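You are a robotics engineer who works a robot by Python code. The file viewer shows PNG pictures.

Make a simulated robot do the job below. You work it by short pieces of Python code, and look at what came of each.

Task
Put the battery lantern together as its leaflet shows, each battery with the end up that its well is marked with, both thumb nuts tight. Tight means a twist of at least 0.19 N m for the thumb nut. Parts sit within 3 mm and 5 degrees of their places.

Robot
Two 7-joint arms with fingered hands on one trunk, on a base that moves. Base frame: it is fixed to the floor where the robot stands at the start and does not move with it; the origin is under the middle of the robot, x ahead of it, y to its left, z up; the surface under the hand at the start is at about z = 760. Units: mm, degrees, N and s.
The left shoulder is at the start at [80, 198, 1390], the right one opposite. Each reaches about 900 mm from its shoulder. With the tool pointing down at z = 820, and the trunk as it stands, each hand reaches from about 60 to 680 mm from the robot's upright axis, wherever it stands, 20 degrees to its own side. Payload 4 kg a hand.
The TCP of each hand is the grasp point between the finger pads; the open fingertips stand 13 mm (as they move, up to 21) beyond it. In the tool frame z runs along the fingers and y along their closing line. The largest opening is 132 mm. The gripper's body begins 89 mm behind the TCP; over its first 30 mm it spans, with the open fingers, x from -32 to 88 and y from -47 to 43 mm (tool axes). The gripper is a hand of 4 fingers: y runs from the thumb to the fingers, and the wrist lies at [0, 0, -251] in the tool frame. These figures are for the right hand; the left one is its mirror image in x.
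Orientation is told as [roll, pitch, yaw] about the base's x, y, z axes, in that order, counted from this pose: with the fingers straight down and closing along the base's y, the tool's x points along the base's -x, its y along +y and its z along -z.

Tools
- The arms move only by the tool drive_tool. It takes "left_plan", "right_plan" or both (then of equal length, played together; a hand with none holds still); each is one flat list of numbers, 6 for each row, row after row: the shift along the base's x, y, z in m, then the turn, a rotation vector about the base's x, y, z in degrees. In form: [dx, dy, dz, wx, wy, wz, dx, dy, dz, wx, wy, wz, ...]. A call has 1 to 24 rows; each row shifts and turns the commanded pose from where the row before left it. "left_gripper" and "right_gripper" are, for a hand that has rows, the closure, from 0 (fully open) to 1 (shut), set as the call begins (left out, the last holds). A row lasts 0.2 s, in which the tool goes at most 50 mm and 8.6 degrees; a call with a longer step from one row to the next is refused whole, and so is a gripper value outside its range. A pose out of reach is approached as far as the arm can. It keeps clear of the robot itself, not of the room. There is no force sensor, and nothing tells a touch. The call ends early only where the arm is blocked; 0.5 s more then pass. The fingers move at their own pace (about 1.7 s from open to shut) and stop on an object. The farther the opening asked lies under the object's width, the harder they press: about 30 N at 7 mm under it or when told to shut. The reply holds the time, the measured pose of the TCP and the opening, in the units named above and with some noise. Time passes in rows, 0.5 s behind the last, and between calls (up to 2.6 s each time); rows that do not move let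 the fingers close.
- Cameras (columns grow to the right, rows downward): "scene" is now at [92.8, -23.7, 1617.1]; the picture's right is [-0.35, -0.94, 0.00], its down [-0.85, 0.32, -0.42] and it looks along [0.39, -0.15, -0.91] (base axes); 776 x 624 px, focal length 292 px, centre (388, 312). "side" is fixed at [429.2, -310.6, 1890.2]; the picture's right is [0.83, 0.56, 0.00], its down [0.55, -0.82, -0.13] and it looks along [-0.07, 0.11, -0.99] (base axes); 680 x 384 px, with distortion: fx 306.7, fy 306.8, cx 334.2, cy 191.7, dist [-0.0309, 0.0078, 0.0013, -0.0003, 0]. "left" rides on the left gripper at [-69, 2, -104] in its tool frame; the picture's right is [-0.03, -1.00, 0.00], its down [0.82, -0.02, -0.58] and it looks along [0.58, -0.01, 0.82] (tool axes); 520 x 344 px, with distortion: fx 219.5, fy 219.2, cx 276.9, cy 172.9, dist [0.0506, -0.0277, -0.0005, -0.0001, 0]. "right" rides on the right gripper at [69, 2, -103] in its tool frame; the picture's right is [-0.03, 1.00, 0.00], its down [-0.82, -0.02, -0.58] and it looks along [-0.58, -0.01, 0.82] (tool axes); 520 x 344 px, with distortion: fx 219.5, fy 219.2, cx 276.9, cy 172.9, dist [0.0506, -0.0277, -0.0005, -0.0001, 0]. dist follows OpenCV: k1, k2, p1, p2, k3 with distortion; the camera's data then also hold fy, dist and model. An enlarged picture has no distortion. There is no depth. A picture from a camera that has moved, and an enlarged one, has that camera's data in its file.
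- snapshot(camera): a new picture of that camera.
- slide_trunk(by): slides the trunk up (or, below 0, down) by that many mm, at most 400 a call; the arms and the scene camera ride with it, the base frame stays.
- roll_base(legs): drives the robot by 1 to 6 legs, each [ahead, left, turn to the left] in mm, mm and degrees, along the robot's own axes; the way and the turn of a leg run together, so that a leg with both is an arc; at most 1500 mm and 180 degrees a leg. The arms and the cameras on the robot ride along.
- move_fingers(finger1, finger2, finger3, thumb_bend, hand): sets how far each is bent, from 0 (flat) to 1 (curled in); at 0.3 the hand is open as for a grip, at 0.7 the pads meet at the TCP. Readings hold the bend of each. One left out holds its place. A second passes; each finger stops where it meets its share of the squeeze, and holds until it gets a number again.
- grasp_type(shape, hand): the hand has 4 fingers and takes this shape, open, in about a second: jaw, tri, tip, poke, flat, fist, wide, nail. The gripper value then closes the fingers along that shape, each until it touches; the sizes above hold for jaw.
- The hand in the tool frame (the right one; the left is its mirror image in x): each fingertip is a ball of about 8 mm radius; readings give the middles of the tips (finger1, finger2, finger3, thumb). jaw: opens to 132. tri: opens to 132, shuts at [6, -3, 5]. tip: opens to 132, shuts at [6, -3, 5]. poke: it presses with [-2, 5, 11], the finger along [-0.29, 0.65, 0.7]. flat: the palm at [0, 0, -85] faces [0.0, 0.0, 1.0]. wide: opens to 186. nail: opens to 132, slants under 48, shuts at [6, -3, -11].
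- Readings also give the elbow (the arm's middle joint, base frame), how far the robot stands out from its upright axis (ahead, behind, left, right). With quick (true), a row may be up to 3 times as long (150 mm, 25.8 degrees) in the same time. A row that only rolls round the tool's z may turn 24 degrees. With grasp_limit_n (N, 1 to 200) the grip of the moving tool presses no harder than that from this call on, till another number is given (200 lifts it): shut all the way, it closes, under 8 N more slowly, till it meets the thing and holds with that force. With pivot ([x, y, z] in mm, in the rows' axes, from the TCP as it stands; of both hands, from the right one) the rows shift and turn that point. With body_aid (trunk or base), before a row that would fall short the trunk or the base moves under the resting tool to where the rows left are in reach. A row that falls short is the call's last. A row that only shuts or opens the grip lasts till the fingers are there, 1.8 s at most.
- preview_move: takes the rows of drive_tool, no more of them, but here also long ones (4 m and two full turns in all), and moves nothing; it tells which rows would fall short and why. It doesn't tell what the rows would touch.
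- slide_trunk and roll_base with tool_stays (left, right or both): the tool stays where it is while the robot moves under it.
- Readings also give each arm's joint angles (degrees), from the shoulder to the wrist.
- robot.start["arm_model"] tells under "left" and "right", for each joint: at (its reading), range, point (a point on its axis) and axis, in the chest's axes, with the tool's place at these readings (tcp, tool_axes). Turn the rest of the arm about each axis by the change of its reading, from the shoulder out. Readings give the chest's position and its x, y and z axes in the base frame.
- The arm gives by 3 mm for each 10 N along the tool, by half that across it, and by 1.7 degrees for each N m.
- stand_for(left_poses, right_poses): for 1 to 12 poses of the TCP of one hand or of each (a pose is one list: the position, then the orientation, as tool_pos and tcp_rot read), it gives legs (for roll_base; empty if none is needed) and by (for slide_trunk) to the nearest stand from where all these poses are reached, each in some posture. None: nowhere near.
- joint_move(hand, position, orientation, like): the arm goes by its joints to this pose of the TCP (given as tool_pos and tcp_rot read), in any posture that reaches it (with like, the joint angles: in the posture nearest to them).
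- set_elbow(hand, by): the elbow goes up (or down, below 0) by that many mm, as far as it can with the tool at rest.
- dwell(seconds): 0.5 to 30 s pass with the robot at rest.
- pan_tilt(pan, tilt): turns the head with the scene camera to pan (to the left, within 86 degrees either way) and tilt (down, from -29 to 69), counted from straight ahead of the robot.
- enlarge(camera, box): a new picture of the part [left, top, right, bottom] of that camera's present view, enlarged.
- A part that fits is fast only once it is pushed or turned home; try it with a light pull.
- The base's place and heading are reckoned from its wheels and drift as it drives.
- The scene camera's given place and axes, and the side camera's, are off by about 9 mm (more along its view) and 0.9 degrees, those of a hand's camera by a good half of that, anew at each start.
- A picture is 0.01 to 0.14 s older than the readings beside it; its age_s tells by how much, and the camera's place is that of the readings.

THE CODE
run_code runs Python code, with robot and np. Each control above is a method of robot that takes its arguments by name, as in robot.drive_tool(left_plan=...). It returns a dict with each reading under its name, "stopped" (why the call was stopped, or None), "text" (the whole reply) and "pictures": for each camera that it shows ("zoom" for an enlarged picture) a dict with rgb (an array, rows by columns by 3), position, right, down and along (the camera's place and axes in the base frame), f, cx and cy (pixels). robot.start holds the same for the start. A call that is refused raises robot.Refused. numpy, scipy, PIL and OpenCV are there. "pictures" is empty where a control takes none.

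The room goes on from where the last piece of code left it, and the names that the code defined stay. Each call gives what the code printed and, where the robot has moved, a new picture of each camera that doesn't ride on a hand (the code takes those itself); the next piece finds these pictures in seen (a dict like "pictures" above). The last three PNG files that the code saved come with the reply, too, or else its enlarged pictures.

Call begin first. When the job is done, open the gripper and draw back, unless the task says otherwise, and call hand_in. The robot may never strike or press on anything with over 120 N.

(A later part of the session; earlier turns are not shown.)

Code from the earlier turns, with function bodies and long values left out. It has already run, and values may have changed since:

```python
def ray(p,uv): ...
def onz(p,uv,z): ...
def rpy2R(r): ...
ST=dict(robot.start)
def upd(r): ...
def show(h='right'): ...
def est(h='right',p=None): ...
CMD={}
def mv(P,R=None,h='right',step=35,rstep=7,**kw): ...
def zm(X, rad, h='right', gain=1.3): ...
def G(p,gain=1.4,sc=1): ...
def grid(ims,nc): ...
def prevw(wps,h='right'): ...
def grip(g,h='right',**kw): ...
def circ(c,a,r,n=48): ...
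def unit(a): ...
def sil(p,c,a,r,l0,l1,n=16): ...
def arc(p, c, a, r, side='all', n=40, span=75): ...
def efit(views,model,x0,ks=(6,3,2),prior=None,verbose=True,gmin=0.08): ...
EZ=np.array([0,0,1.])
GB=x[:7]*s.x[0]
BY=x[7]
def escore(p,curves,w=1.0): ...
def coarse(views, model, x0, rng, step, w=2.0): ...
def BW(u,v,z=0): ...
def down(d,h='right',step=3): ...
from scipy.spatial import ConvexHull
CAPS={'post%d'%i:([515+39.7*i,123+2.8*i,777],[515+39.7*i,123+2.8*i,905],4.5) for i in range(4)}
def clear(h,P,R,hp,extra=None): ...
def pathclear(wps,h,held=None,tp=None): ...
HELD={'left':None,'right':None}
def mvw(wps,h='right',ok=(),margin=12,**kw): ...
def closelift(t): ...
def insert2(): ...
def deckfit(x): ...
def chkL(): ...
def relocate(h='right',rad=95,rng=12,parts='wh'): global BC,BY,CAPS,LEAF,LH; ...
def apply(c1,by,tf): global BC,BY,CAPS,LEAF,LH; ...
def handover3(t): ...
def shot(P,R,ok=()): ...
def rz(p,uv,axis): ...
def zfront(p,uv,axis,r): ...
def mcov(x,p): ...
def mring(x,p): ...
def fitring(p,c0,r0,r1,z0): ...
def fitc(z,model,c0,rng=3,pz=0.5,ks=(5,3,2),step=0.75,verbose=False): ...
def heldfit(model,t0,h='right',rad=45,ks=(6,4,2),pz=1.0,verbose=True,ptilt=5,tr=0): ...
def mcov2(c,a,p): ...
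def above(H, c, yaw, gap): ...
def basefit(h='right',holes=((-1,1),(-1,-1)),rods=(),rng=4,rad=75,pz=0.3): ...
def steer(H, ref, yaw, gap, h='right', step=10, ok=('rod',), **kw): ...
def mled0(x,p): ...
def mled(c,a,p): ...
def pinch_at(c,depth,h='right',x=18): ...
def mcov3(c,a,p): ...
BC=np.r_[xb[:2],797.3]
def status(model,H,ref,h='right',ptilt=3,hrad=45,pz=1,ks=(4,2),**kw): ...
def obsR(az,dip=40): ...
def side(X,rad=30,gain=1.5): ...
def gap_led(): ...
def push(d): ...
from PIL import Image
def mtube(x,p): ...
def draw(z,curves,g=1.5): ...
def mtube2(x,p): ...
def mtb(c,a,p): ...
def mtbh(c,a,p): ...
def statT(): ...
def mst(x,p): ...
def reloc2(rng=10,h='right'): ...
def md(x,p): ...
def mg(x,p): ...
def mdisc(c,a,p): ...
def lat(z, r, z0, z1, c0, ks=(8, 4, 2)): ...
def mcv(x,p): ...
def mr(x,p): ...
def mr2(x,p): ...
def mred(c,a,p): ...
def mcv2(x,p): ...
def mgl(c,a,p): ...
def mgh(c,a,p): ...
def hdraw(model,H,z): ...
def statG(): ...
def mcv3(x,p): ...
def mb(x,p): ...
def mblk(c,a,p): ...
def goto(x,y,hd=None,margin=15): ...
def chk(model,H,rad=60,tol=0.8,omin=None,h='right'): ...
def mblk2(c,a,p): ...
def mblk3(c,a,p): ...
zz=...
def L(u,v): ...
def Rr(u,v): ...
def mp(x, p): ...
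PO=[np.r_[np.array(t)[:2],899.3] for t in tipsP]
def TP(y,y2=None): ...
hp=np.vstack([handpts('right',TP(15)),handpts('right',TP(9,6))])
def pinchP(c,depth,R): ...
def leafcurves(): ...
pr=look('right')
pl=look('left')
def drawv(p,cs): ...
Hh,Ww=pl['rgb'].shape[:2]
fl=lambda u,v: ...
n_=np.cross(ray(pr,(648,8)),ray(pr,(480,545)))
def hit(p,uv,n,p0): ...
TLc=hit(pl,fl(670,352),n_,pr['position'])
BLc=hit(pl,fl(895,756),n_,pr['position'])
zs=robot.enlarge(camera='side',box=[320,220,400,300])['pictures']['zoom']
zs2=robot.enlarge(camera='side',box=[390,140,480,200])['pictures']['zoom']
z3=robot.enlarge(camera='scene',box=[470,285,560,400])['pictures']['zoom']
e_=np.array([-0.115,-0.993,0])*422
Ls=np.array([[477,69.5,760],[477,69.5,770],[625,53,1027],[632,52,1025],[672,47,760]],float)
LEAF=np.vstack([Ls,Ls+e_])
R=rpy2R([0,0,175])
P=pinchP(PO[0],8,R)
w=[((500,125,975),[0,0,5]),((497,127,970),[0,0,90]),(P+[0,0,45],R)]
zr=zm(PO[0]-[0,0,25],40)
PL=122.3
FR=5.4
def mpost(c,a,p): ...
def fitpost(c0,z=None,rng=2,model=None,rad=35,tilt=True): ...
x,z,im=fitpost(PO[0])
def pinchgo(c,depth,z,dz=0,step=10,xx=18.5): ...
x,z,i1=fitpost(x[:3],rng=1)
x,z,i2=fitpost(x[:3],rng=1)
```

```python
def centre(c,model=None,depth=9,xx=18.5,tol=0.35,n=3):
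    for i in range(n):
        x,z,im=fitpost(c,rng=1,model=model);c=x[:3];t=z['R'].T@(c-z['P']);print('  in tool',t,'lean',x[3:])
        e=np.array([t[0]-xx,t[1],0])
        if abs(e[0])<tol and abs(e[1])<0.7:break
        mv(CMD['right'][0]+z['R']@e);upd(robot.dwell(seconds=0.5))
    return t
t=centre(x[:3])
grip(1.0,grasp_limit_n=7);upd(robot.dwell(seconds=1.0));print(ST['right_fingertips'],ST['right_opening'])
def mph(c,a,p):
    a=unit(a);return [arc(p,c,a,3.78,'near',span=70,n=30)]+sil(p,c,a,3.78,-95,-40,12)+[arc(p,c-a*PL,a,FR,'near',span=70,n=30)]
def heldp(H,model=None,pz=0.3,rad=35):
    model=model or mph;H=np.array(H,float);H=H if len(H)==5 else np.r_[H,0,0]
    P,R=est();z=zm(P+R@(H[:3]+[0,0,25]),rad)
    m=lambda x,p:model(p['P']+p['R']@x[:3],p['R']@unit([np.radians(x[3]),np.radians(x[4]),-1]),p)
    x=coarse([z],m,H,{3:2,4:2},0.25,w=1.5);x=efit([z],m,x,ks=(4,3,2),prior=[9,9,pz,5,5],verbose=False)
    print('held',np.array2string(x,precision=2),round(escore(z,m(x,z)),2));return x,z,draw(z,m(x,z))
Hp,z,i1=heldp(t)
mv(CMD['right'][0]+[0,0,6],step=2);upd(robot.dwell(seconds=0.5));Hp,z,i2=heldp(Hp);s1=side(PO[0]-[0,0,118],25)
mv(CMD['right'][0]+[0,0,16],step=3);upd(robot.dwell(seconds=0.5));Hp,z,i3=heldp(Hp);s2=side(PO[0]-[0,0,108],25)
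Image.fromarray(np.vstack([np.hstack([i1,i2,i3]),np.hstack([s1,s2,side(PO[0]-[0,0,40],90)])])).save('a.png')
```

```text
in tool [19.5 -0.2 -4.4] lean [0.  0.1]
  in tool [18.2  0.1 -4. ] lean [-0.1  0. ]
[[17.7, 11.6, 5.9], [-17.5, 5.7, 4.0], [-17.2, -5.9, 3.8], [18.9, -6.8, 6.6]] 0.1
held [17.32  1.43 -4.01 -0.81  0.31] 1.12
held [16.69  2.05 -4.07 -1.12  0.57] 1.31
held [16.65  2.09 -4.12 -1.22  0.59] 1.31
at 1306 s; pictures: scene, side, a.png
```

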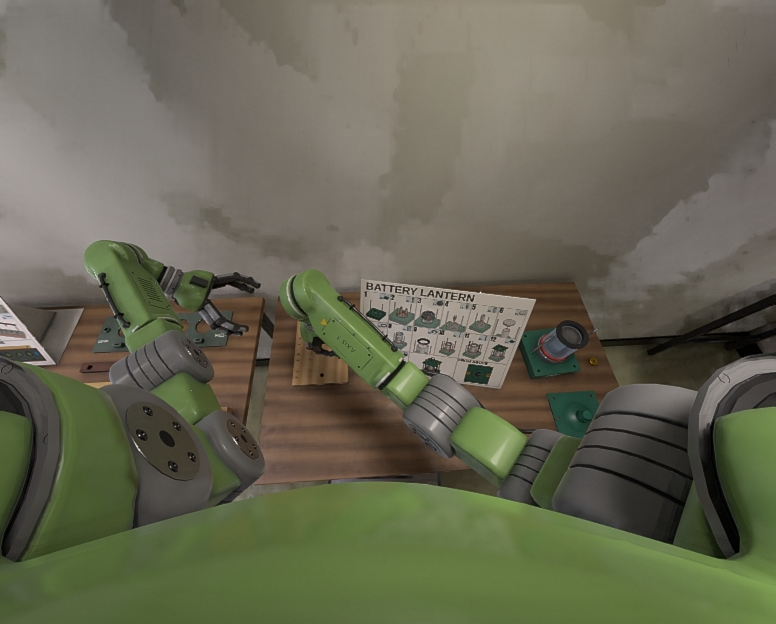

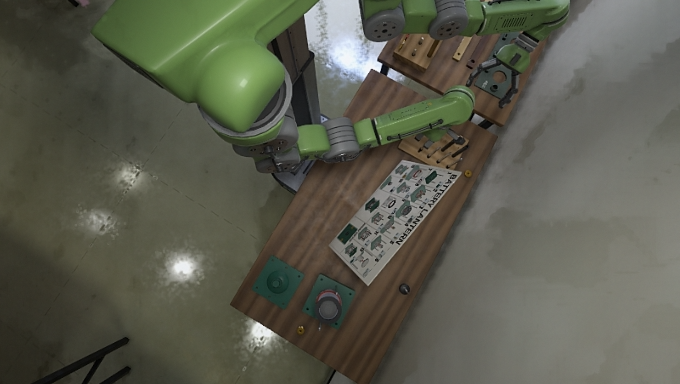

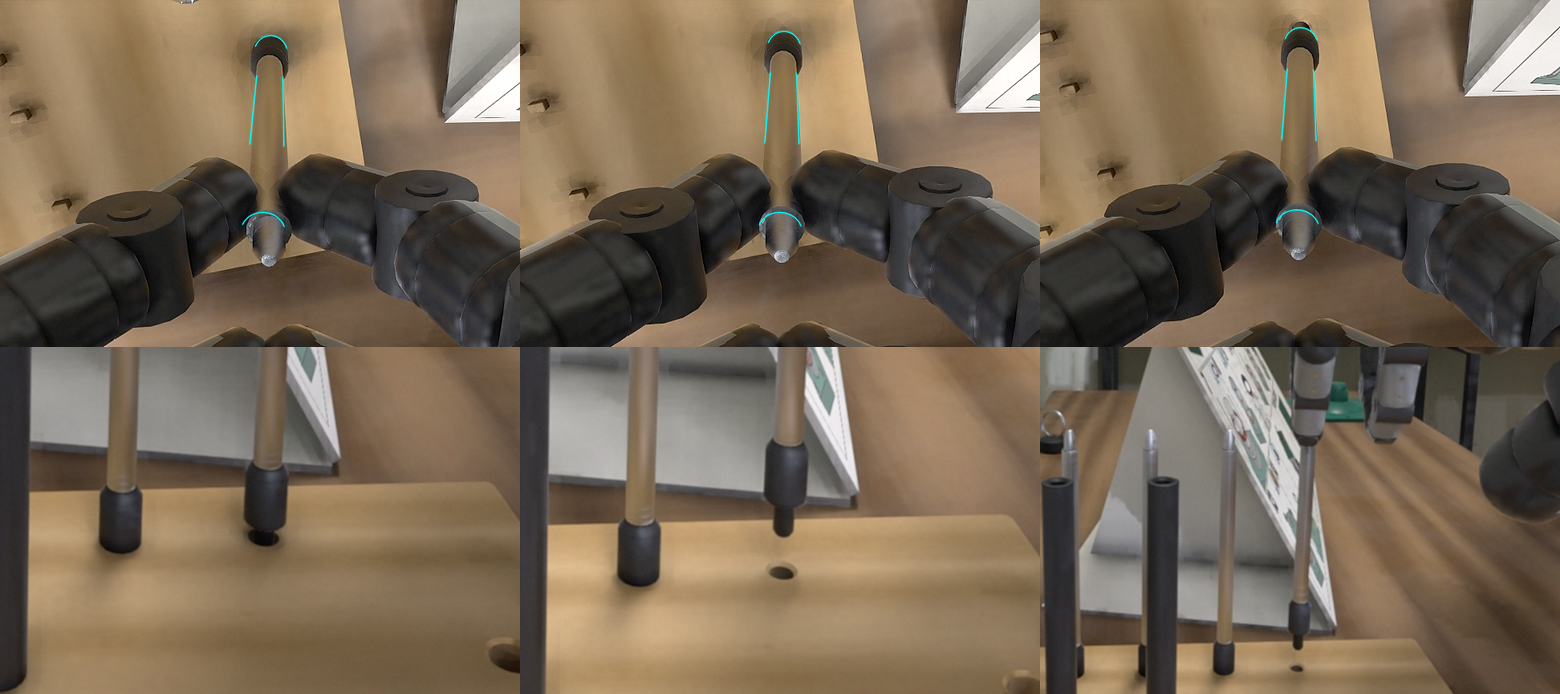

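```python
ims=[]
for i in range(3):
    upd(robot.dwell(seconds=1.5));Hp,z,im=heldp(Hp);print(ST['right_fingertips']);
    P,R=est();ims.append(G(zm(P+R@[18,0,0],14),2.0))
    if abs(Hp[0]-16.65)>0.5:break
zl=zm(PO[0]-[0,0,105],22,'left')
def mf(x,p):
    c=np.array(x[:3]);return sil(p,c,EZ,x[3],3,11,6)+sil(p,c,EZ,x[4],-7,-3,6)+[arc(p,c-[0,0,x[5]],EZ,x[4]-0.7,'near',span=50)]
cb=z['P']+z['R']@(Hp[:3]-unit([np.radians(Hp[3]),np.radians(Hp[4]),-1])*PL);print(cb)
xf=efit([zl],mf,np.r_[cb,5.4,2.7,10],ks=(10,5,3),prior=[3,0.2,0.1,2,2,5]);print(xf[:3]-cb)
Image.fromarray(np.hstack(ims[-2:]+[draw(zl,mf(xf,zl))[::-1,::-1]])).save('a.png')
```

```text
held [16.7   2.03 -4.17 -1.15  0.54] 1.32
[[17.7, 11.6, 5.9], [-17.5, 5.7, 4.0], [-17.2, -5.9, 3.8], [18.9, -6.8, 6.6]]
held [16.71  2.05 -4.23 -1.16  0.57] 1.31
[[17.7, 11.6, 5.9], [-17.5, 5.7, 4.0], [-17.2, -5.9, 3.8], [18.9, -6.8, 6.6]]
held [16.76  2.08 -4.28 -1.16  0.58] 1.32
[[17.7, 11.6, 5.9], [-17.5, 5.7, 4.0], [-17.2, -5.9, 3.8], [18.9, -6.8, 6.6]]
[512.8 124.3 799.5]
fit [511.25 124.26 799.53   5.75   2.71  12.72] med 0.16 ok 0.91
[-1.5  0.  -0. ]
at 1311 s; pictures: scene, side, a.png
```

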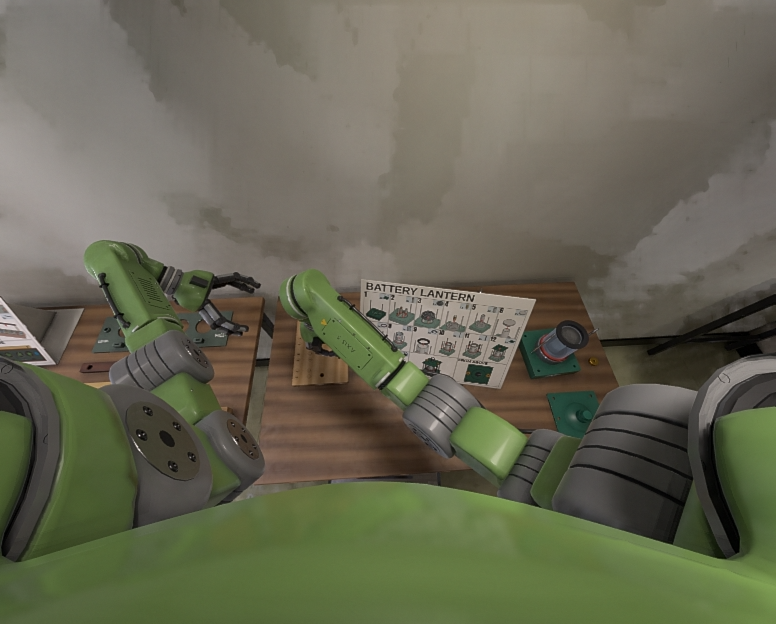

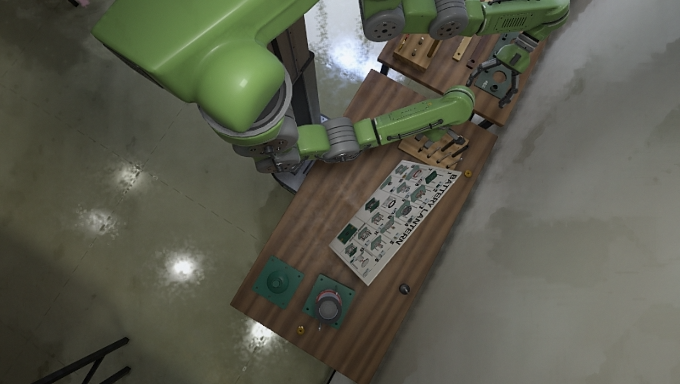

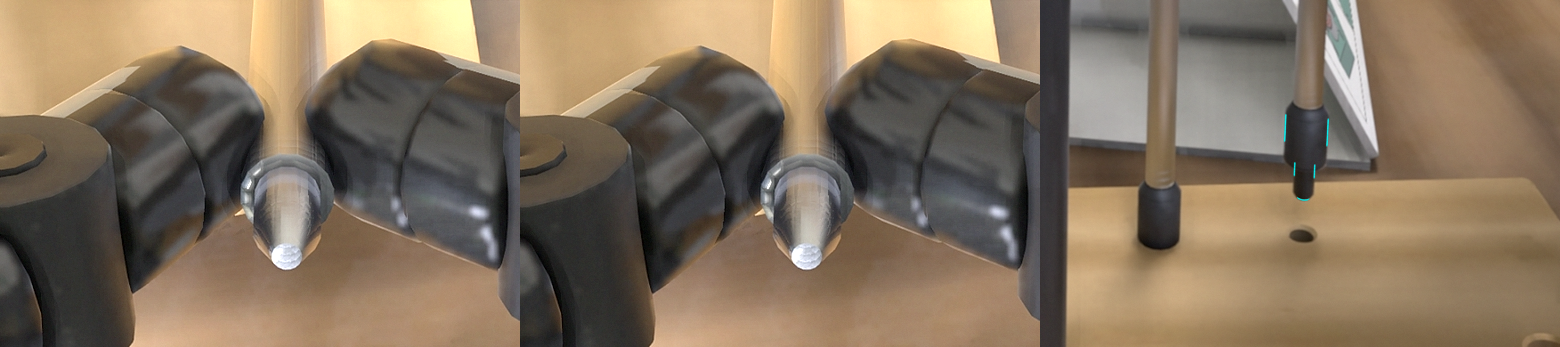

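```python
CAPS.pop('post0');PEG=11.5
def setheld(H,L=134,r=5):
    a=unit([np.radians(H[3]),np.radians(H[4]),-1]);HELD['right']=np.array([np.r_[H[:3]-a*s,r] for s in np.linspace(0,L-r,14)])
setheld(Hp)
def cl(w,h='right',lim=60): print(prevw(w,h),{k:round(v) for k,v in pathclear(w,h,HELD[h]).items() if v<lim})
w=[((490,127,975),None),((470,60,990),[0,0,150])];cl(w);mvw(w,step=20,margin=10)
goto(20,-120);show('right')
Hp2,z,i1=heldp(Hp)
def holeW(su,sv): return BW(su*GB[3],sv*GB[3])
def footH(H,L): 
    F=H.copy();F[:3]=H[:3]-unit([np.radians(H[3]),np.radians(H[4]),-1])*L;return F
P_,R_=above(footH(Hp2,PL),holeW(-1,1),BY+135,45)
w=[((425,-250,1000),[0,0,143]),((430,-420,1000),None),(P_+[0,0,15],R_)];cl(w)
mvw(w,step=22);upd(robot.dwell(seconds=0.5));show('right')
Hp2,z,i2=heldp(Hp2)
zz=zm(holeW(-1,1),70)
Image.fromarray(np.hstack([i2,draw(zz,[circ(holeW(a,b),EZ,GB[4]) for a in(1,-1) for b in(1,-1)])])).resize((1560,516)).save('a.png')
```

```text
every row is in reach {'leaflet': 23, 'table': 36, 'post1': 29}
left {}
right {'leaflet': 37}
base [126.4 -20.    1.5] -> [18.0, -117.8, 1.6] None
right pos [364.5 -39.3 987.9] rot [  0.4   0.2 150. ] open 0.1 q [-45.  -22.8  71.2  65.7 116.6 151.6 -76.9] t 1316.5
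held [17.35  1.94 -4.27 -0.7   0.51] 1.04
every row is in reach {'leaflet': 31, 'lan': 29, 'rod+1': 46}
right pos [ 426.8 -343.  1000.6] rot [ -0.1  -0.2 143.3] open 0.1 q [   6.8  -41.7   85.    70.   118.7  149.7 -120.1] t 1320.7
time_s: 1320.7
left_tool_pos: [463.4, 240.6, 974.0]
left_tcp_rot: [0.2, 44.9, 90.4]
left_opening: 104.6
left_shape: jaw
left_bend: [0.38, 0.38, 0.38, 0.39]
left_fingertips: [[-18.5, 59.8, 3.8], [17.6,
Traceback (most recent call last):
  File "code196", line 14, in <module>
    mvw(w,step=22);upd(robot.dwell(seconds=0.5));show('right')
    ~~~^^^^^^^^^^^
  File "code71", line 52, in mvw
    return mvw0(wps,h,**kw)
  File "code18", line 29, in mvw
    show(h);print(r['text'][:200]);CMD[h]=est(h);raise RuntimeError('stopped/far '+str(r['stopped'])+str(e)+str(w))
                                                 ^^^^^^^^^^^^^^^^^^^^^^^^^^^^^^^^^^^^^^^^^^^^^^^^^^^^^^^^^^^^^^^^^^
RuntimeError: stopped/far None[ 39.2 -99.6 -25.1][-0.2  0.8  0.1]
at 1321 s; pictures: scene, side, 3039_zoom.png
```

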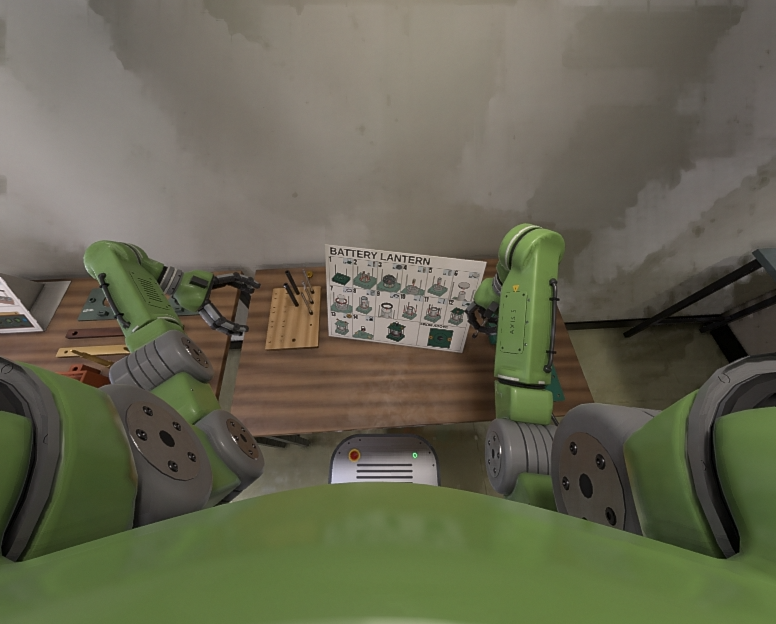

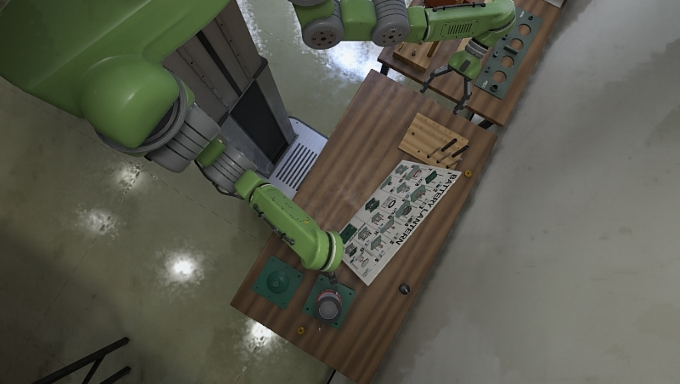

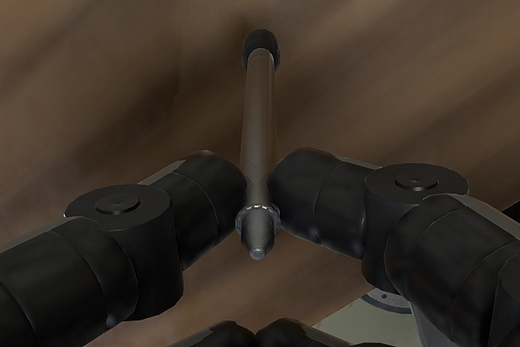

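```python
print([ (k,v) for k,v in ST.items() if 'stopped' in k or 'reach' in k]);print(ST['text'][-700:]);print(ST['chest position'],ST['right_elbow'])
cl([((430,-420,1000),None)]);cl([((435,-400,975),None)]);cl([(P_+[0,0,15],R_)])
Hp2,z,i2=heldp(Hp2);Image.fromarray(i2).save('a.png')
```

```text
[('stopped', None), ('right hand out of reach, approached as far as the arm can', "row 15 (row 15: the arm would meet the robot's body; short by 12.0 mm and 0.0 degrees)"), ('stopped in row 3 (right hand)', "the arm was blocked (arm near the robot's body); the commanded pose is now the measured one"), ('left hand out of reach, approached as far as the arm can', 'row 1'), ('stopped in row 8 (left hand)', 'the arm was blocked; the commanded pose is now the measured one'), ('stopped in row 12 (left hand)', "the arm was blocked (arm near the robot's body); the commanded pose is now the measured one")]
 0.7]
right_fingertips: [[18.1, 11.1, 5.7], [-17.5, 5.7, 4.0], [-17.2, -5.9, 3.8], [18.9, -6.8, 6.6]]
right_joint angles: [6.8, -41.7, 85.0, 70.0, 118.7, 149.7, -120.1]
right_elbow: [131.1, -317.6, 1168.4]
right hand out of reach, approached as far as the arm can: row 15 (row 15: the arm would meet the robot's body; short by 12.0 mm and 0.0 degrees)
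right joints allow a turn about the tool's z of: [300.0, -20.0]
trunk travel left (down, up): [-791.0, 49.0]
robot x, y, heading: [18.0, -117.8, 1.6]
stands out: [530.0, 275.0, 581.0, 303.0]
chest position: [18.9, -116.9, 1387.9]
chest axes: [[0.9997, 0.0237, -0.0018], [-0.0237, 0.9997, -0.0007], [0.0017, 0.0008, 1.0]]
head pan, tilt: [0.0, 61.9]
[18.9, -116.9, 1387.9] [131.1, -317.6, 1168.4]
every row is in reach {'leaflet': 33}
every row is in reach {'leaflet': 26}
every row is in reach {'leaflet': 24, 'lan': 29, 'rod+1': 46}
held [18.02  2.29 -4.33 -0.2   0.56] 1.51
at 1321 s; pictures: scene, side, a.png
```

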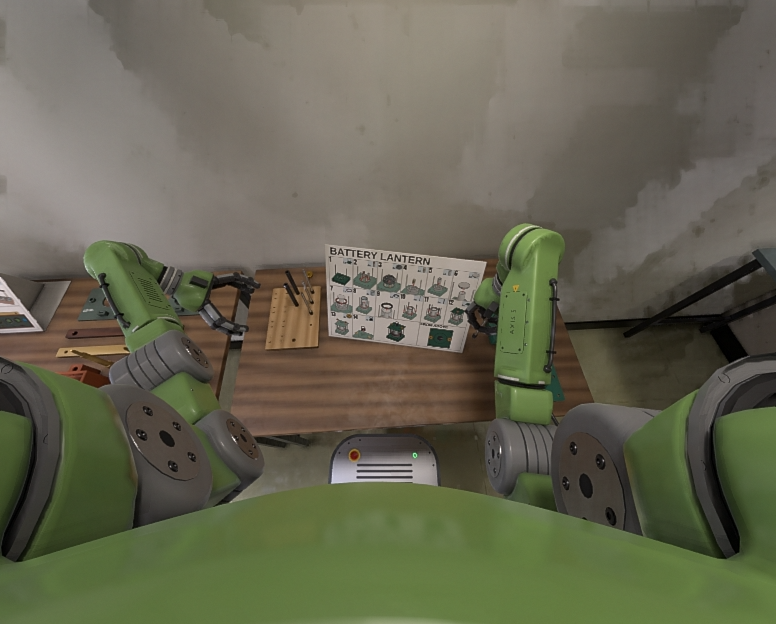

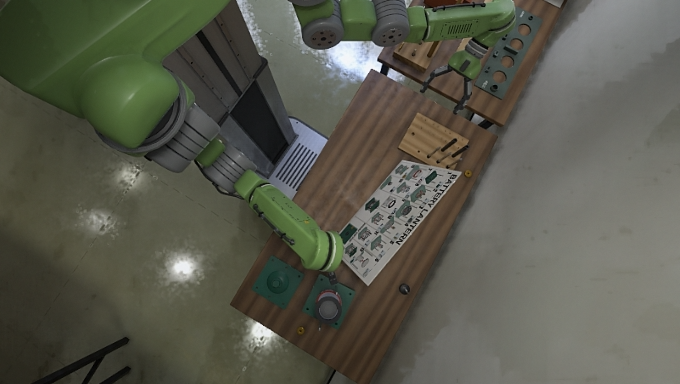

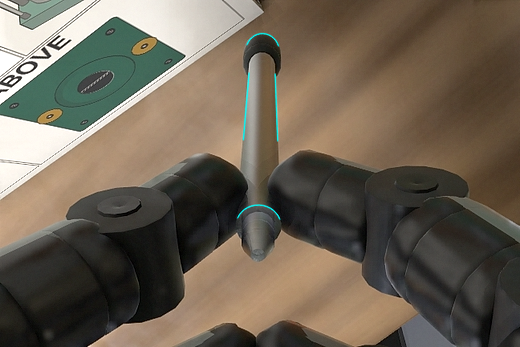

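```python
w=[((440,-385,980),None),(P_+[0,0,10],R_)];cl(w)
mvw(w,step=15);upd(robot.dwell(seconds=0.5));show('right')
Hp2,z,i2=heldp(Hp2)
zz=zm(holeW(-1,1),70)
Image.fromarray(np.hstack([i2,draw(zz,[circ(holeW(a,b),EZ,GB[4]) for a in(1,-1) for b in(1,-1)])])).resize((1560,516)).save('a.png')
```

```text
every row is in reach {'leaflet': 24, 'lan': 29, 'rod+1': 43}
right pos [ 467.1 -441.1  969.8] rot [  0.5  -0.5 143.1] open 0.1 q [  20.6  -23.2   74.4   58.7  123.4  143.1 -128.8] t 1323.9
held [17.93  2.29 -4.39 -0.59  0.52] 1.6
at 1324 s; pictures: scene, side, a.png
```

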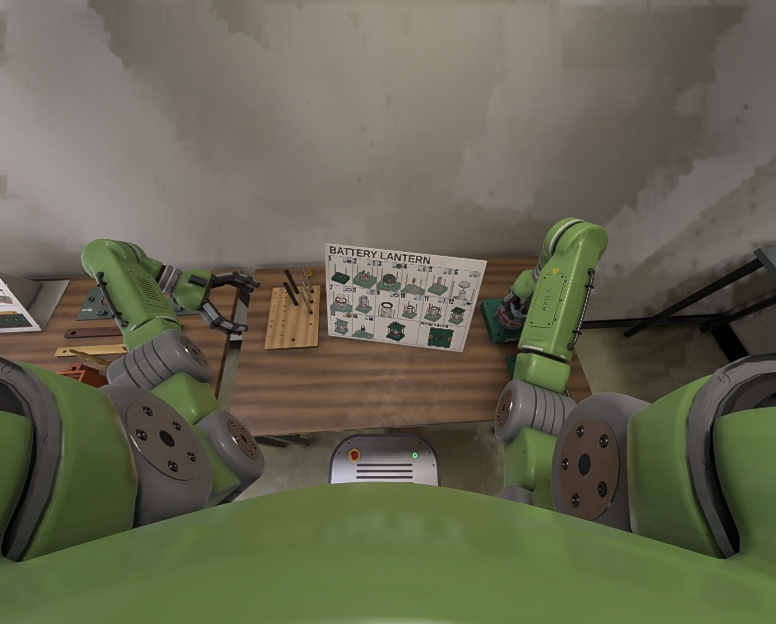

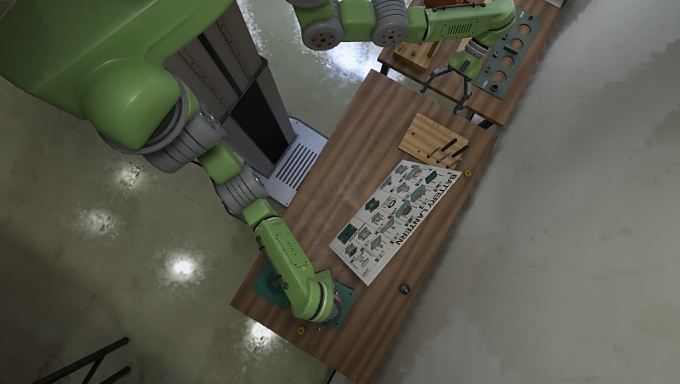

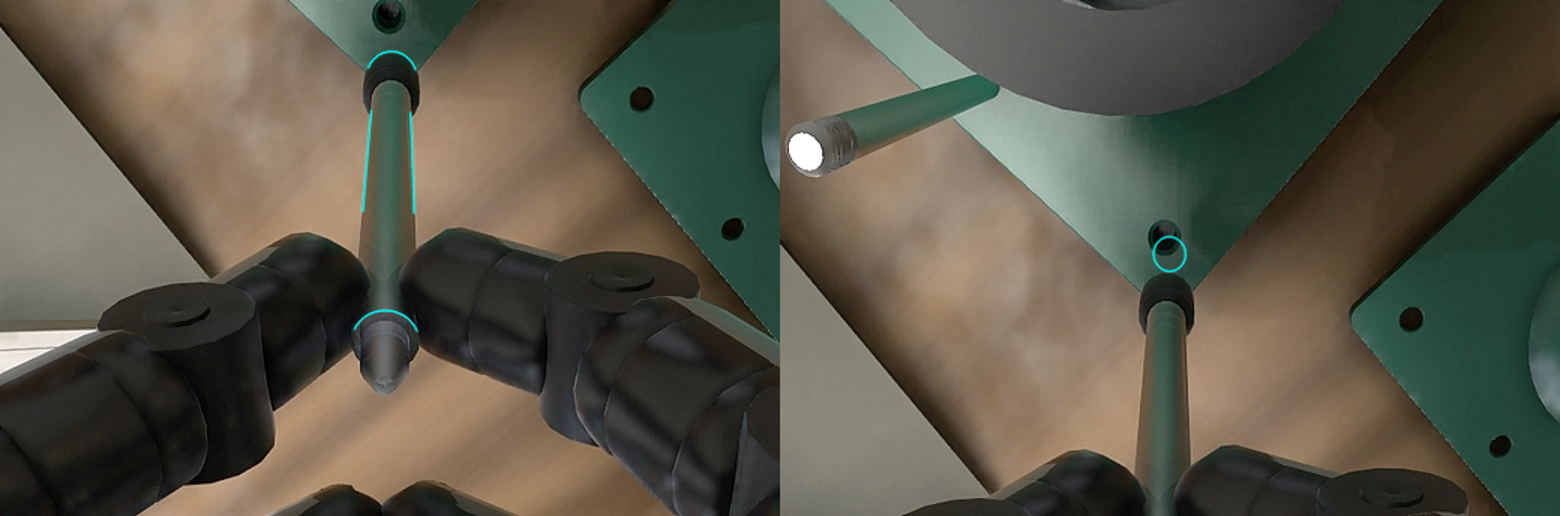

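```python
def aim(hole,H,rng=1.5,span=180):
    P,R=est();F=footH(H,PL);z=zm((P+R@F[:3]+hole)/2,24)
    gap=(z['P']+z['R']@F[:3])[2]-hole[2]
    sp=span if gap>45 else (95 if gap>24 else 60)
    mh=lambda x,p:[arc(p,x,EZ,GB[4],'near',span=sp,n=50)]
    xh=coarse([z],mh,hole,{0:rng,1:rng},0.5,w=1.5);xh=efit([z],mh,xh,ks=(3,2),prior=[9,9,0.02],verbose=False)
    a=z['R']@unit([np.radians(H[3]),np.radians(H[4]),-1])
    mf_=lambda x,p:[arc(p,x,a,FR,'near',span=55,n=40)]+sil(p,x,a,5.72,4,11,8)
    f0=z['P']+z['R']@F[:3];xf=coarse([z],mf_,f0,{0:1,1:1},0.4,w=1.5);xf=efit([z],mf_,xf,ks=(3,2),prior=[9,9,0.02],verbose=False)
    off=xf-xh;print('gap %.1f'%gap,'foot-hole',np.round(off[:2],2),'hole moved',np.round(xh-hole,1),'foot vs model',np.round(xf-f0,2))
    return xh,off,draw(z,mh(xh,z)+mf_(xf,z),1.8),z
hole,off,i1,z=aim(holeW(-1,1),Hp2,rng=7)
dB=hole-holeW(-1,1);apply(BC+dB,BY,lambda X:np.array(X,float)+dB)
mv(CMD['right'][0]-[off[0],off[1],off[2]-30],step=8);upd(robot.dwell(seconds=1))
Hp2,_,_=heldp(Hp2);hole,off,i2,z=aim(hole,Hp2)
mv(CMD['right'][0]-[off[0],off[1],off[2]-15],step=5);upd(robot.dwell(seconds=1))
Hp2,_,_=heldp(Hp2);hole,off,i3,z=aim(hole,Hp2,rng=1)
Image.fromarray(np.hstack([i1,i2,i3])).save('a.png')
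```

```text
gap 54.8 foot-hole [-2.8  0.9] hole moved [ 4.  -1.5  0. ] foot vs model [ 0. -0.  0.]
held [17.94  2.29 -4.42 -0.69  0.52] 1.54
gap 31.4 foot-hole [ 1.2 -0.8] hole moved [-1.   1.2 -0. ] foot vs model [-0.   0.1  0. ]
held [17.97  2.31 -4.44 -1.37  0.5 ] 1.47
gap 15.3 foot-hole [ 0.1 -0.9] hole moved [ 0.5 -0.5 -0. ] foot vs model [-1.   0.9  0. ]
at 1328 s; pictures: scene, side, a.png
```

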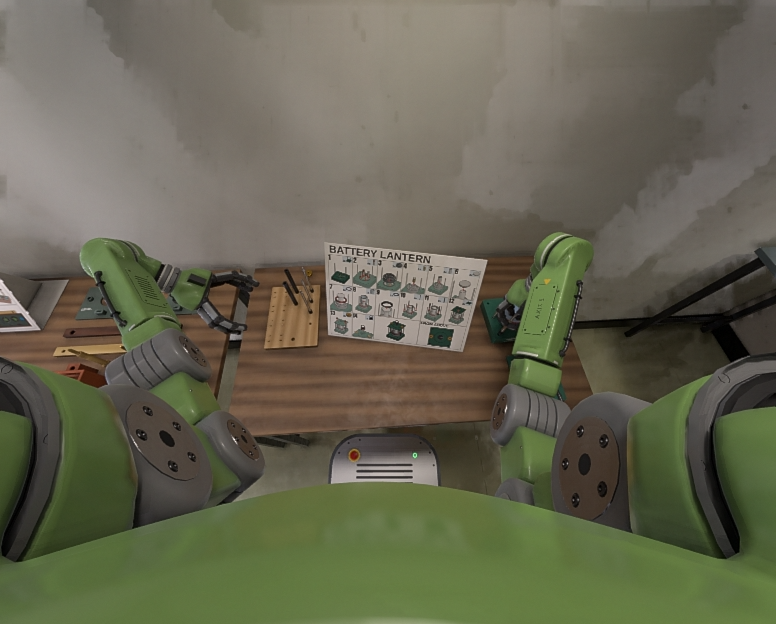

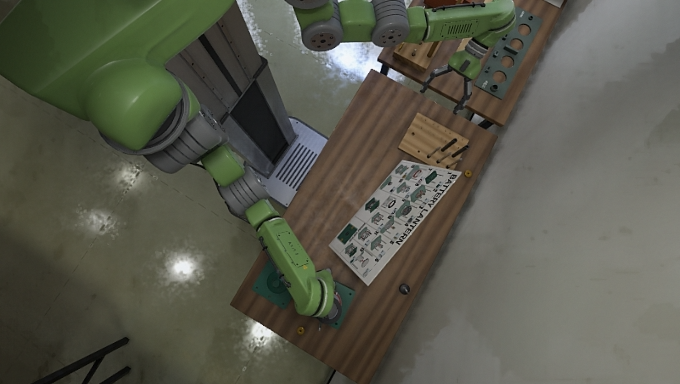

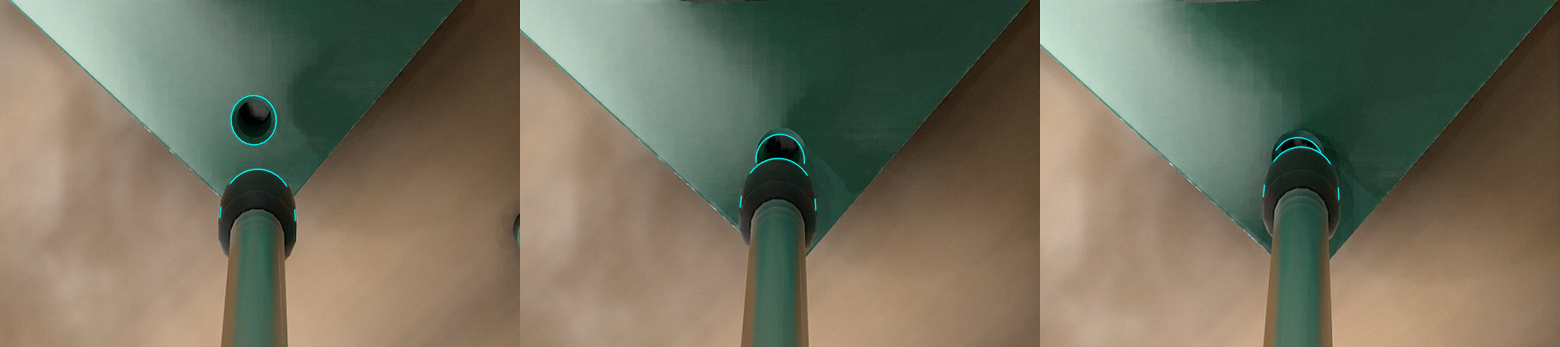

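```python
def aim(hole,H,rng=1.5,span=180):
    P,R=est();F=footH(H,PL);z=zm((P+R@F[:3]+hole)/2,24)
    gap=(z['P']+z['R']@F[:3])[2]-hole[2]
    sp=span if gap>45 else (85 if gap>24 else 50)
    mh=lambda x,p:[arc(p,x,EZ,GB[4],'near',span=sp,n=50),arc(p,x-[0,0,1.2],EZ,3.1,'near',span=min(sp,85)*(1 if gap>24 else 0.7),n=40)]
    xh=coarse([z],mh,hole,{0:rng,1:rng},0.3 if rng<3 else 0.5,w=1.2);xh=efit([z],mh,xh,ks=(2,1.5),prior=[9,9,0.02],verbose=False)
    a=z['R']@unit([np.radians(H[3]),np.radians(H[4]),-1])
    mf_=lambda x,p:[arc(p,x,a,FR,'near',span=60,n=40)]+sil(p,x,a,5.72,4,11,8)
    f0=z['P']+z['R']@F[:3];xf=coarse([z],mf_,f0,{0:1.5,1:1.5},0.3,w=1.5);xf=efit([z],mf_,xf,ks=(3,2),prior=[9,9,0.02],verbose=False)
    off=xf-xh;print('gap %.1f'%gap,'foot-hole',np.round(off[:2],2),'hole moved',np.round(xh-hole,1),'foot vs model',np.round(xf-f0,2))
    return xh,off,draw(z,mh(xh,z)+mf_(xf,z),1.8),z
Hp2[3]=-0.69
mv(CMD['right'][0]+[0,0,12]);upd(robot.dwell(seconds=1))
hole,off,i1,z=aim(holeW(-1,1),Hp2,rng=2)
mv(CMD['right'][0]-[off[0],off[1],off[2]-15],step=5);upd(robot.dwell(seconds=1))
h2,off,i2,z=aim(hole,Hp2,rng=0.9)
Image.fromarray(np.hstack([i1,i2,G(z,2.2)])).save('a.png')
```

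```text
gap 25.3 foot-hole [-1.4  0.8] hole moved [0.8 0.5 0. ] foot vs model [-0.1  0.1  0. ]
gap 16.5 foot-hole [ 0.4 -1.8] hole moved [-1.2  0.8 -0. ] foot vs model [ 0.3 -0.2 -0. ]
at 1332 s; pictures: scene, side, a.png
```

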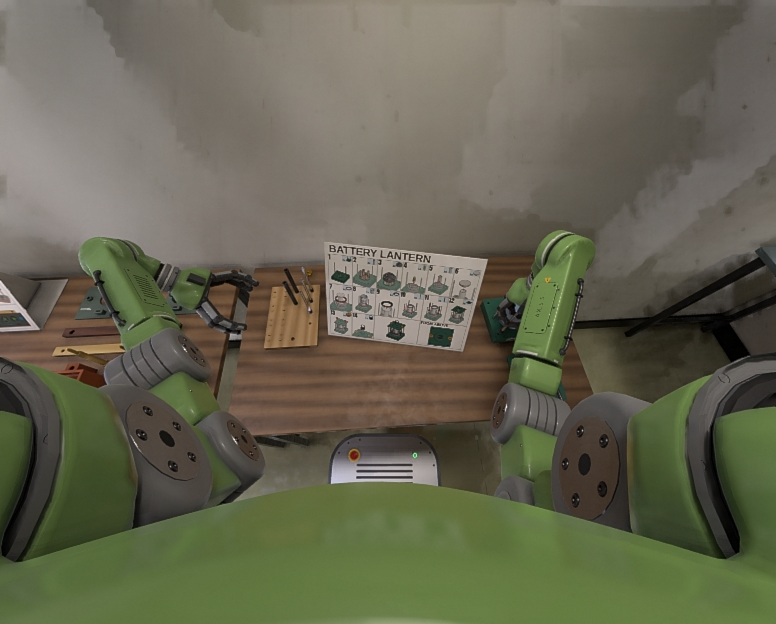

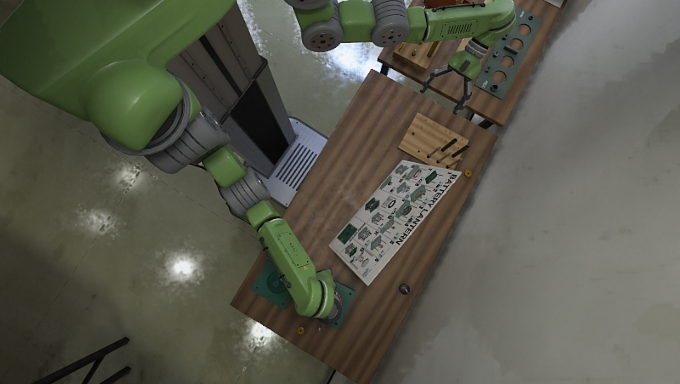

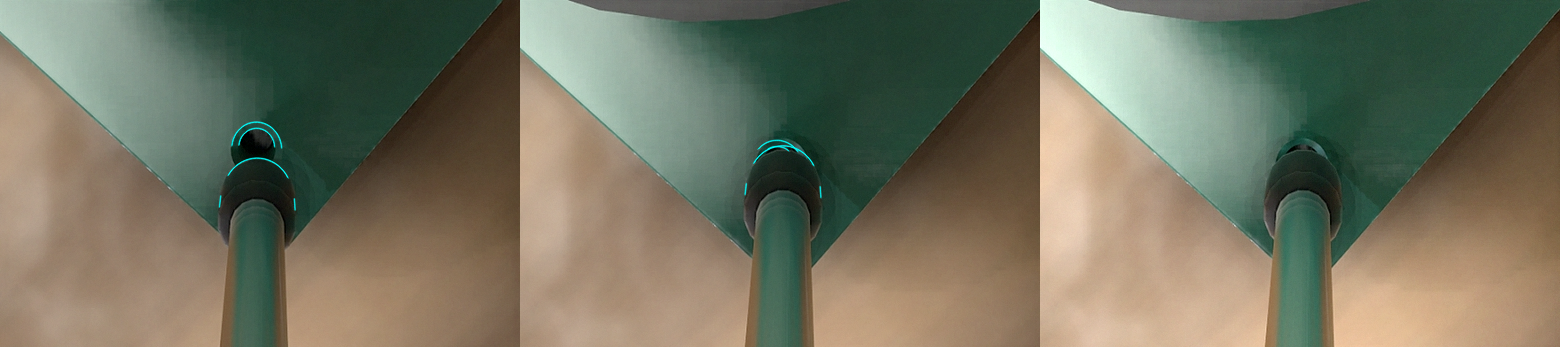

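```python
def pstat(H0,hole,model=None,L=None):
    H,z,im=heldp(H0,model,pz=1.5);F=footH(H,L or PL);f=z['P']+z['R']@F[:3]
    a=z['R']@unit([np.radians(H[3]),np.radians(H[4]),-1])
    print('   foot-hole',np.round(f-hole,1),'lean deg',np.round(np.degrees(a[:2]),2),'cmd-meas',np.round(CMD['right'][0]-z['P'],1));return H,im,f-hole
ims=[]
for d in(7,5,3,2.5):
    down(d,step=2);H_,im,e=pstat(Hp2,hole);ims.append(im)
    if abs(H_[2]-Hp2[2])>1.5 or abs(H_[3]-Hp2[3])>2:break
Image.fromarray(grid(ims,2) if len(ims)==4 else np.hstack(ims)).save('a.png')
```

```text
held [18.54  1.24 -6.06  0.63 -1.65] 1.41
   foot-hole [-3.4 -3.2 11.8] lean deg [1.9 1.2] cmd-meas [-1.3  0.5 -1.3]
at 1334 s; pictures: scene, side, a.png
```

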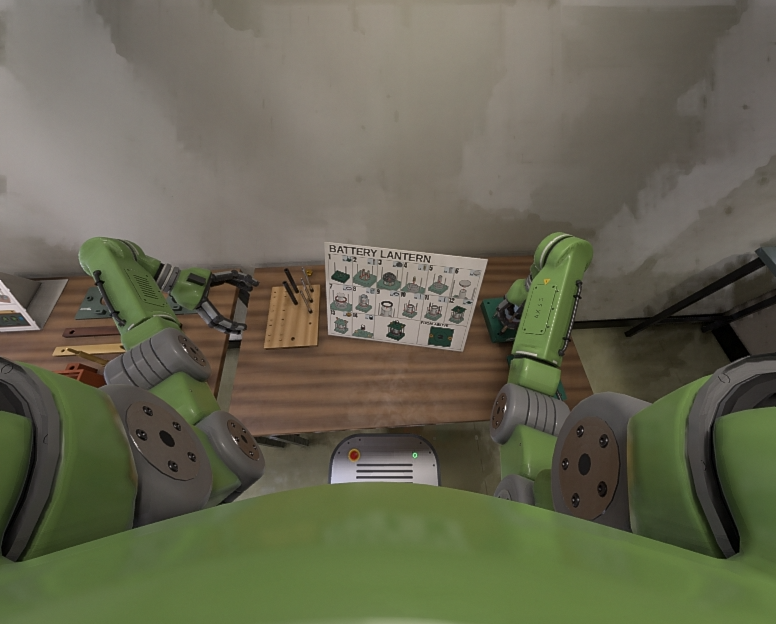

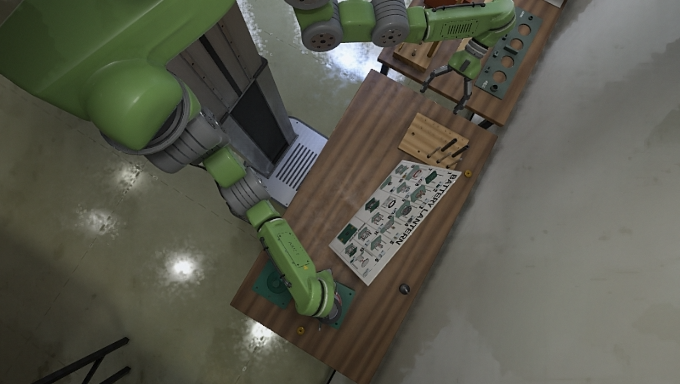

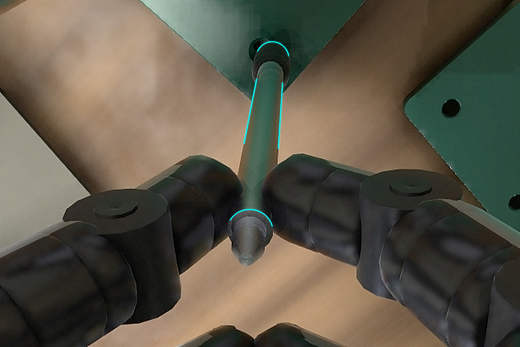

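```python
print(ST['right_fingertips'],ST['right_bend']);i0=G(zm(hole+[0,0,8],20),2.0)
mv(CMD['right'][0]+[0,0,6],step=2);upd(robot.dwell(seconds=1));H_,i1,e=pstat(H_,hole);print(ST['right_fingertips']);i2=G(zm(hole+[0,0,8],20),2.0)
mv(CMD['right'][0]+[0,0,14],step=3);upd(robot.dwell(seconds=1));H_,i1,e=pstat(H_,hole);print(ST['right_fingertips'])
h2,off,i3,z=aim(hole,H_,rng=2)
Image.fromarray(grid([i0,i2,i1,i3],2)).resize((1560,1040)).save('a.png')
```

```text
[[17.8, 11.2, 5.7], [-17.5, 5.7, 4.0], [-17.2, -5.9, 3.8], [19.1, -8.4, 5.4]] [0.68, 0.71, 0.71, 0.7]
held [ 21.95   1.46 -13.29   3.26  -2.31] 1.53
   foot-hole [-7.  -2.3 23.5] lean deg [4.7 0. ] cmd-meas [-0.8 -0.1  0.5]
[[17.8, 11.2, 5.7], [-17.5, 5.7, 4.0], [-17.2, -5.9, 3.8], [19.1, -8.4, 5.4]]
held [ 22.18   1.86 -14.07   3.35  -1.22] 1.66
   foot-hole [-6.2 -1.4 38.6] lean deg [ 4.  -0.9] cmd-meas [-0.2  0.5  0. ]
[[18.6, 11.5, 6.3], [-17.5, 5.7, 4.0], [-17.2, -5.9, 3.8], [19.1, -8.4, 5.4]]
gap 38.6 foot-hole [-3.5 -2.3] hole moved [-1. -1.  0.] foot vs model [ 1.8 -1.9  0. ]
at 1338 s; pictures: scene, side, a.png
```

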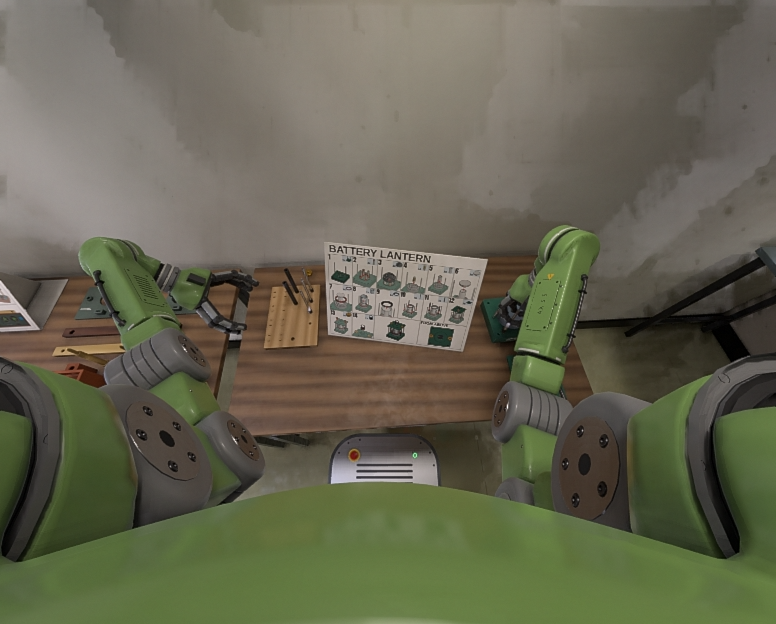

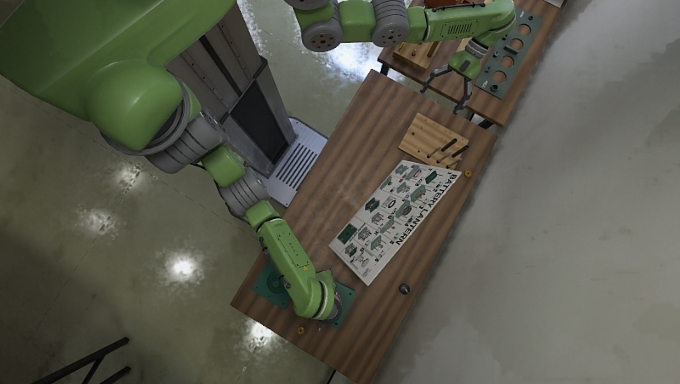

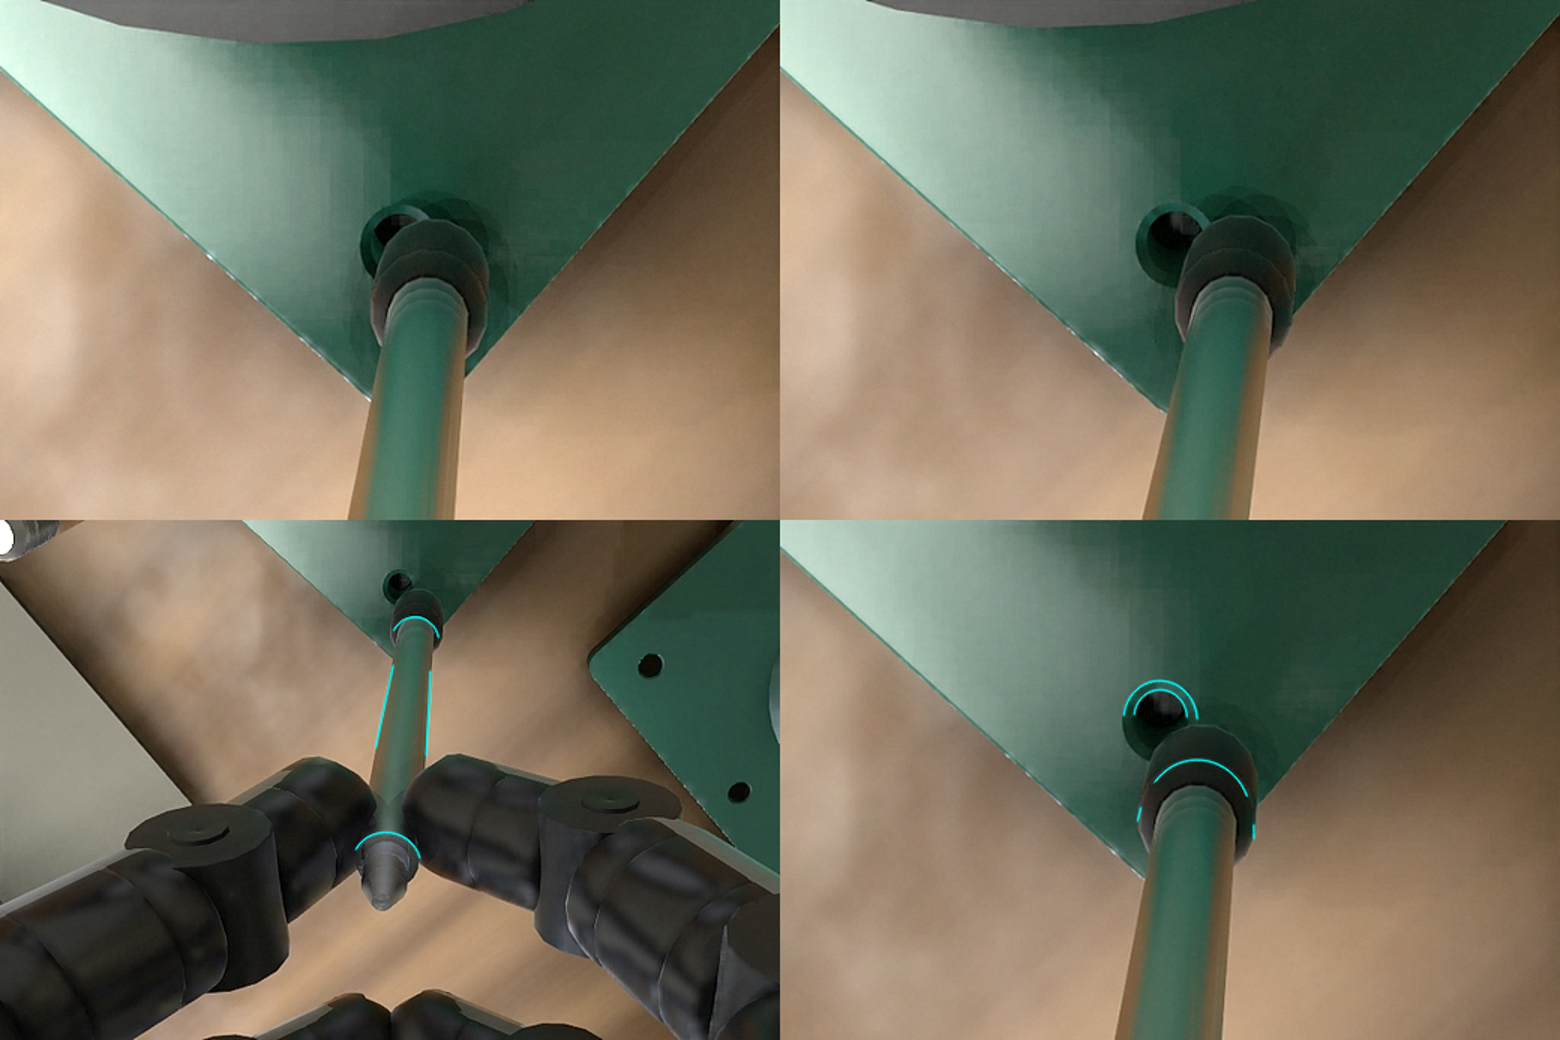

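```python
def topz(xx=18.2):
    P,R=est();z=zm(P+R@[18,1,-6],14)
    m=lambda x,p:[arc(p,p['P']+p['R']@[xx,x[0],x[1]],-p['R'][:,2],3.78,'near',span=75,n=40)]
    x=coarse([z],m,np.array([1.5,-5.]),{0:2,1:4},0.3,w=1.5);x=efit([z],m,x,ks=(3,2),prior=[9,9],verbose=False);return x,draw(z,m(x,z),2)
xt,it=topz();print(xt)
def foot(F0,z=None,rng=3):
    # place of the foot's underside in the tool frame, depth fixed
    P,R=est();z=z or zm(P+R@F0,24)
    m=lambda x,p:[arc(p,p['P']+p['R']@x,-p['R'][:,2],FR,'near',span=60,n=40),arc(p,p['P']+p['R']@(x-[0,0,15.3]),-p['R'][:,2],3.85,'near',span=70,n=30)]+sil(p,p['P']+p['R']@x,-p['R'][:,2],5.72,4,11,8)
    x=coarse([z],m,F0,{0:rng,1:rng},0.4,w=1.5);x=efit([z],m,x,ks=(3,2),prior=[9,9,0.02],verbose=False);return x,draw(z,m(x,z),2)
F=np.array([19,4.5,xt[1]+PL]);ims=[it]
for i in range(8):
    F,im=foot(F);print(ST['time_s'],np.round(F,2),ST['right_fingertips'][0],ST['right_fingertips'][3])
    if i in(0,7):ims.append(im)
    if i<4:upd(robot.dwell(seconds=1))
    else:mv(CMD['right'][0]+[0,0,-7 if i%2==0 else 7],step=2)
Image.fromarray(np.hstack(ims)).save('a.png')
```

```text
[ 1.4 -5.4]
1337.9 [ 16.1   5.  116.9] [18.6, 11.5, 6.3] [19.1, -8.4, 5.4]
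1338.9 [ 18.2   5.1 116.9] [18.6, 11.5, 6.3] [19.1, -8.4, 5.4]
1339.9 [ 16.2   4.9 116.9] [18.6, 11.5, 6.3] [19.1, -8.4, 5.4]
1340.9 [ 18.4   3.9 116.9] [18.6, 11.5, 6.3] [18.9, -6.3, 5.4]
1341.9 [ 18.5   2.5 116.9] [18.6, 11.5, 6.3] [18.9, -6.3, 5.4]
1343.2 [ 18.3   2.  116.9] [18.6, 11.5, 6.3] [18.9, -6.3, 5.4]
1344.4 [ 18.4   2.2 116.9] [18.6, 11.5, 6.3] [18.9, -6.3, 5.4]
1345.5 [ 18.2   2.1 116.9] [18.6, 11.5, 6.3] [18.9, -6.3, 5.4]
at 1347 s; pictures: scene, side, a.png
```

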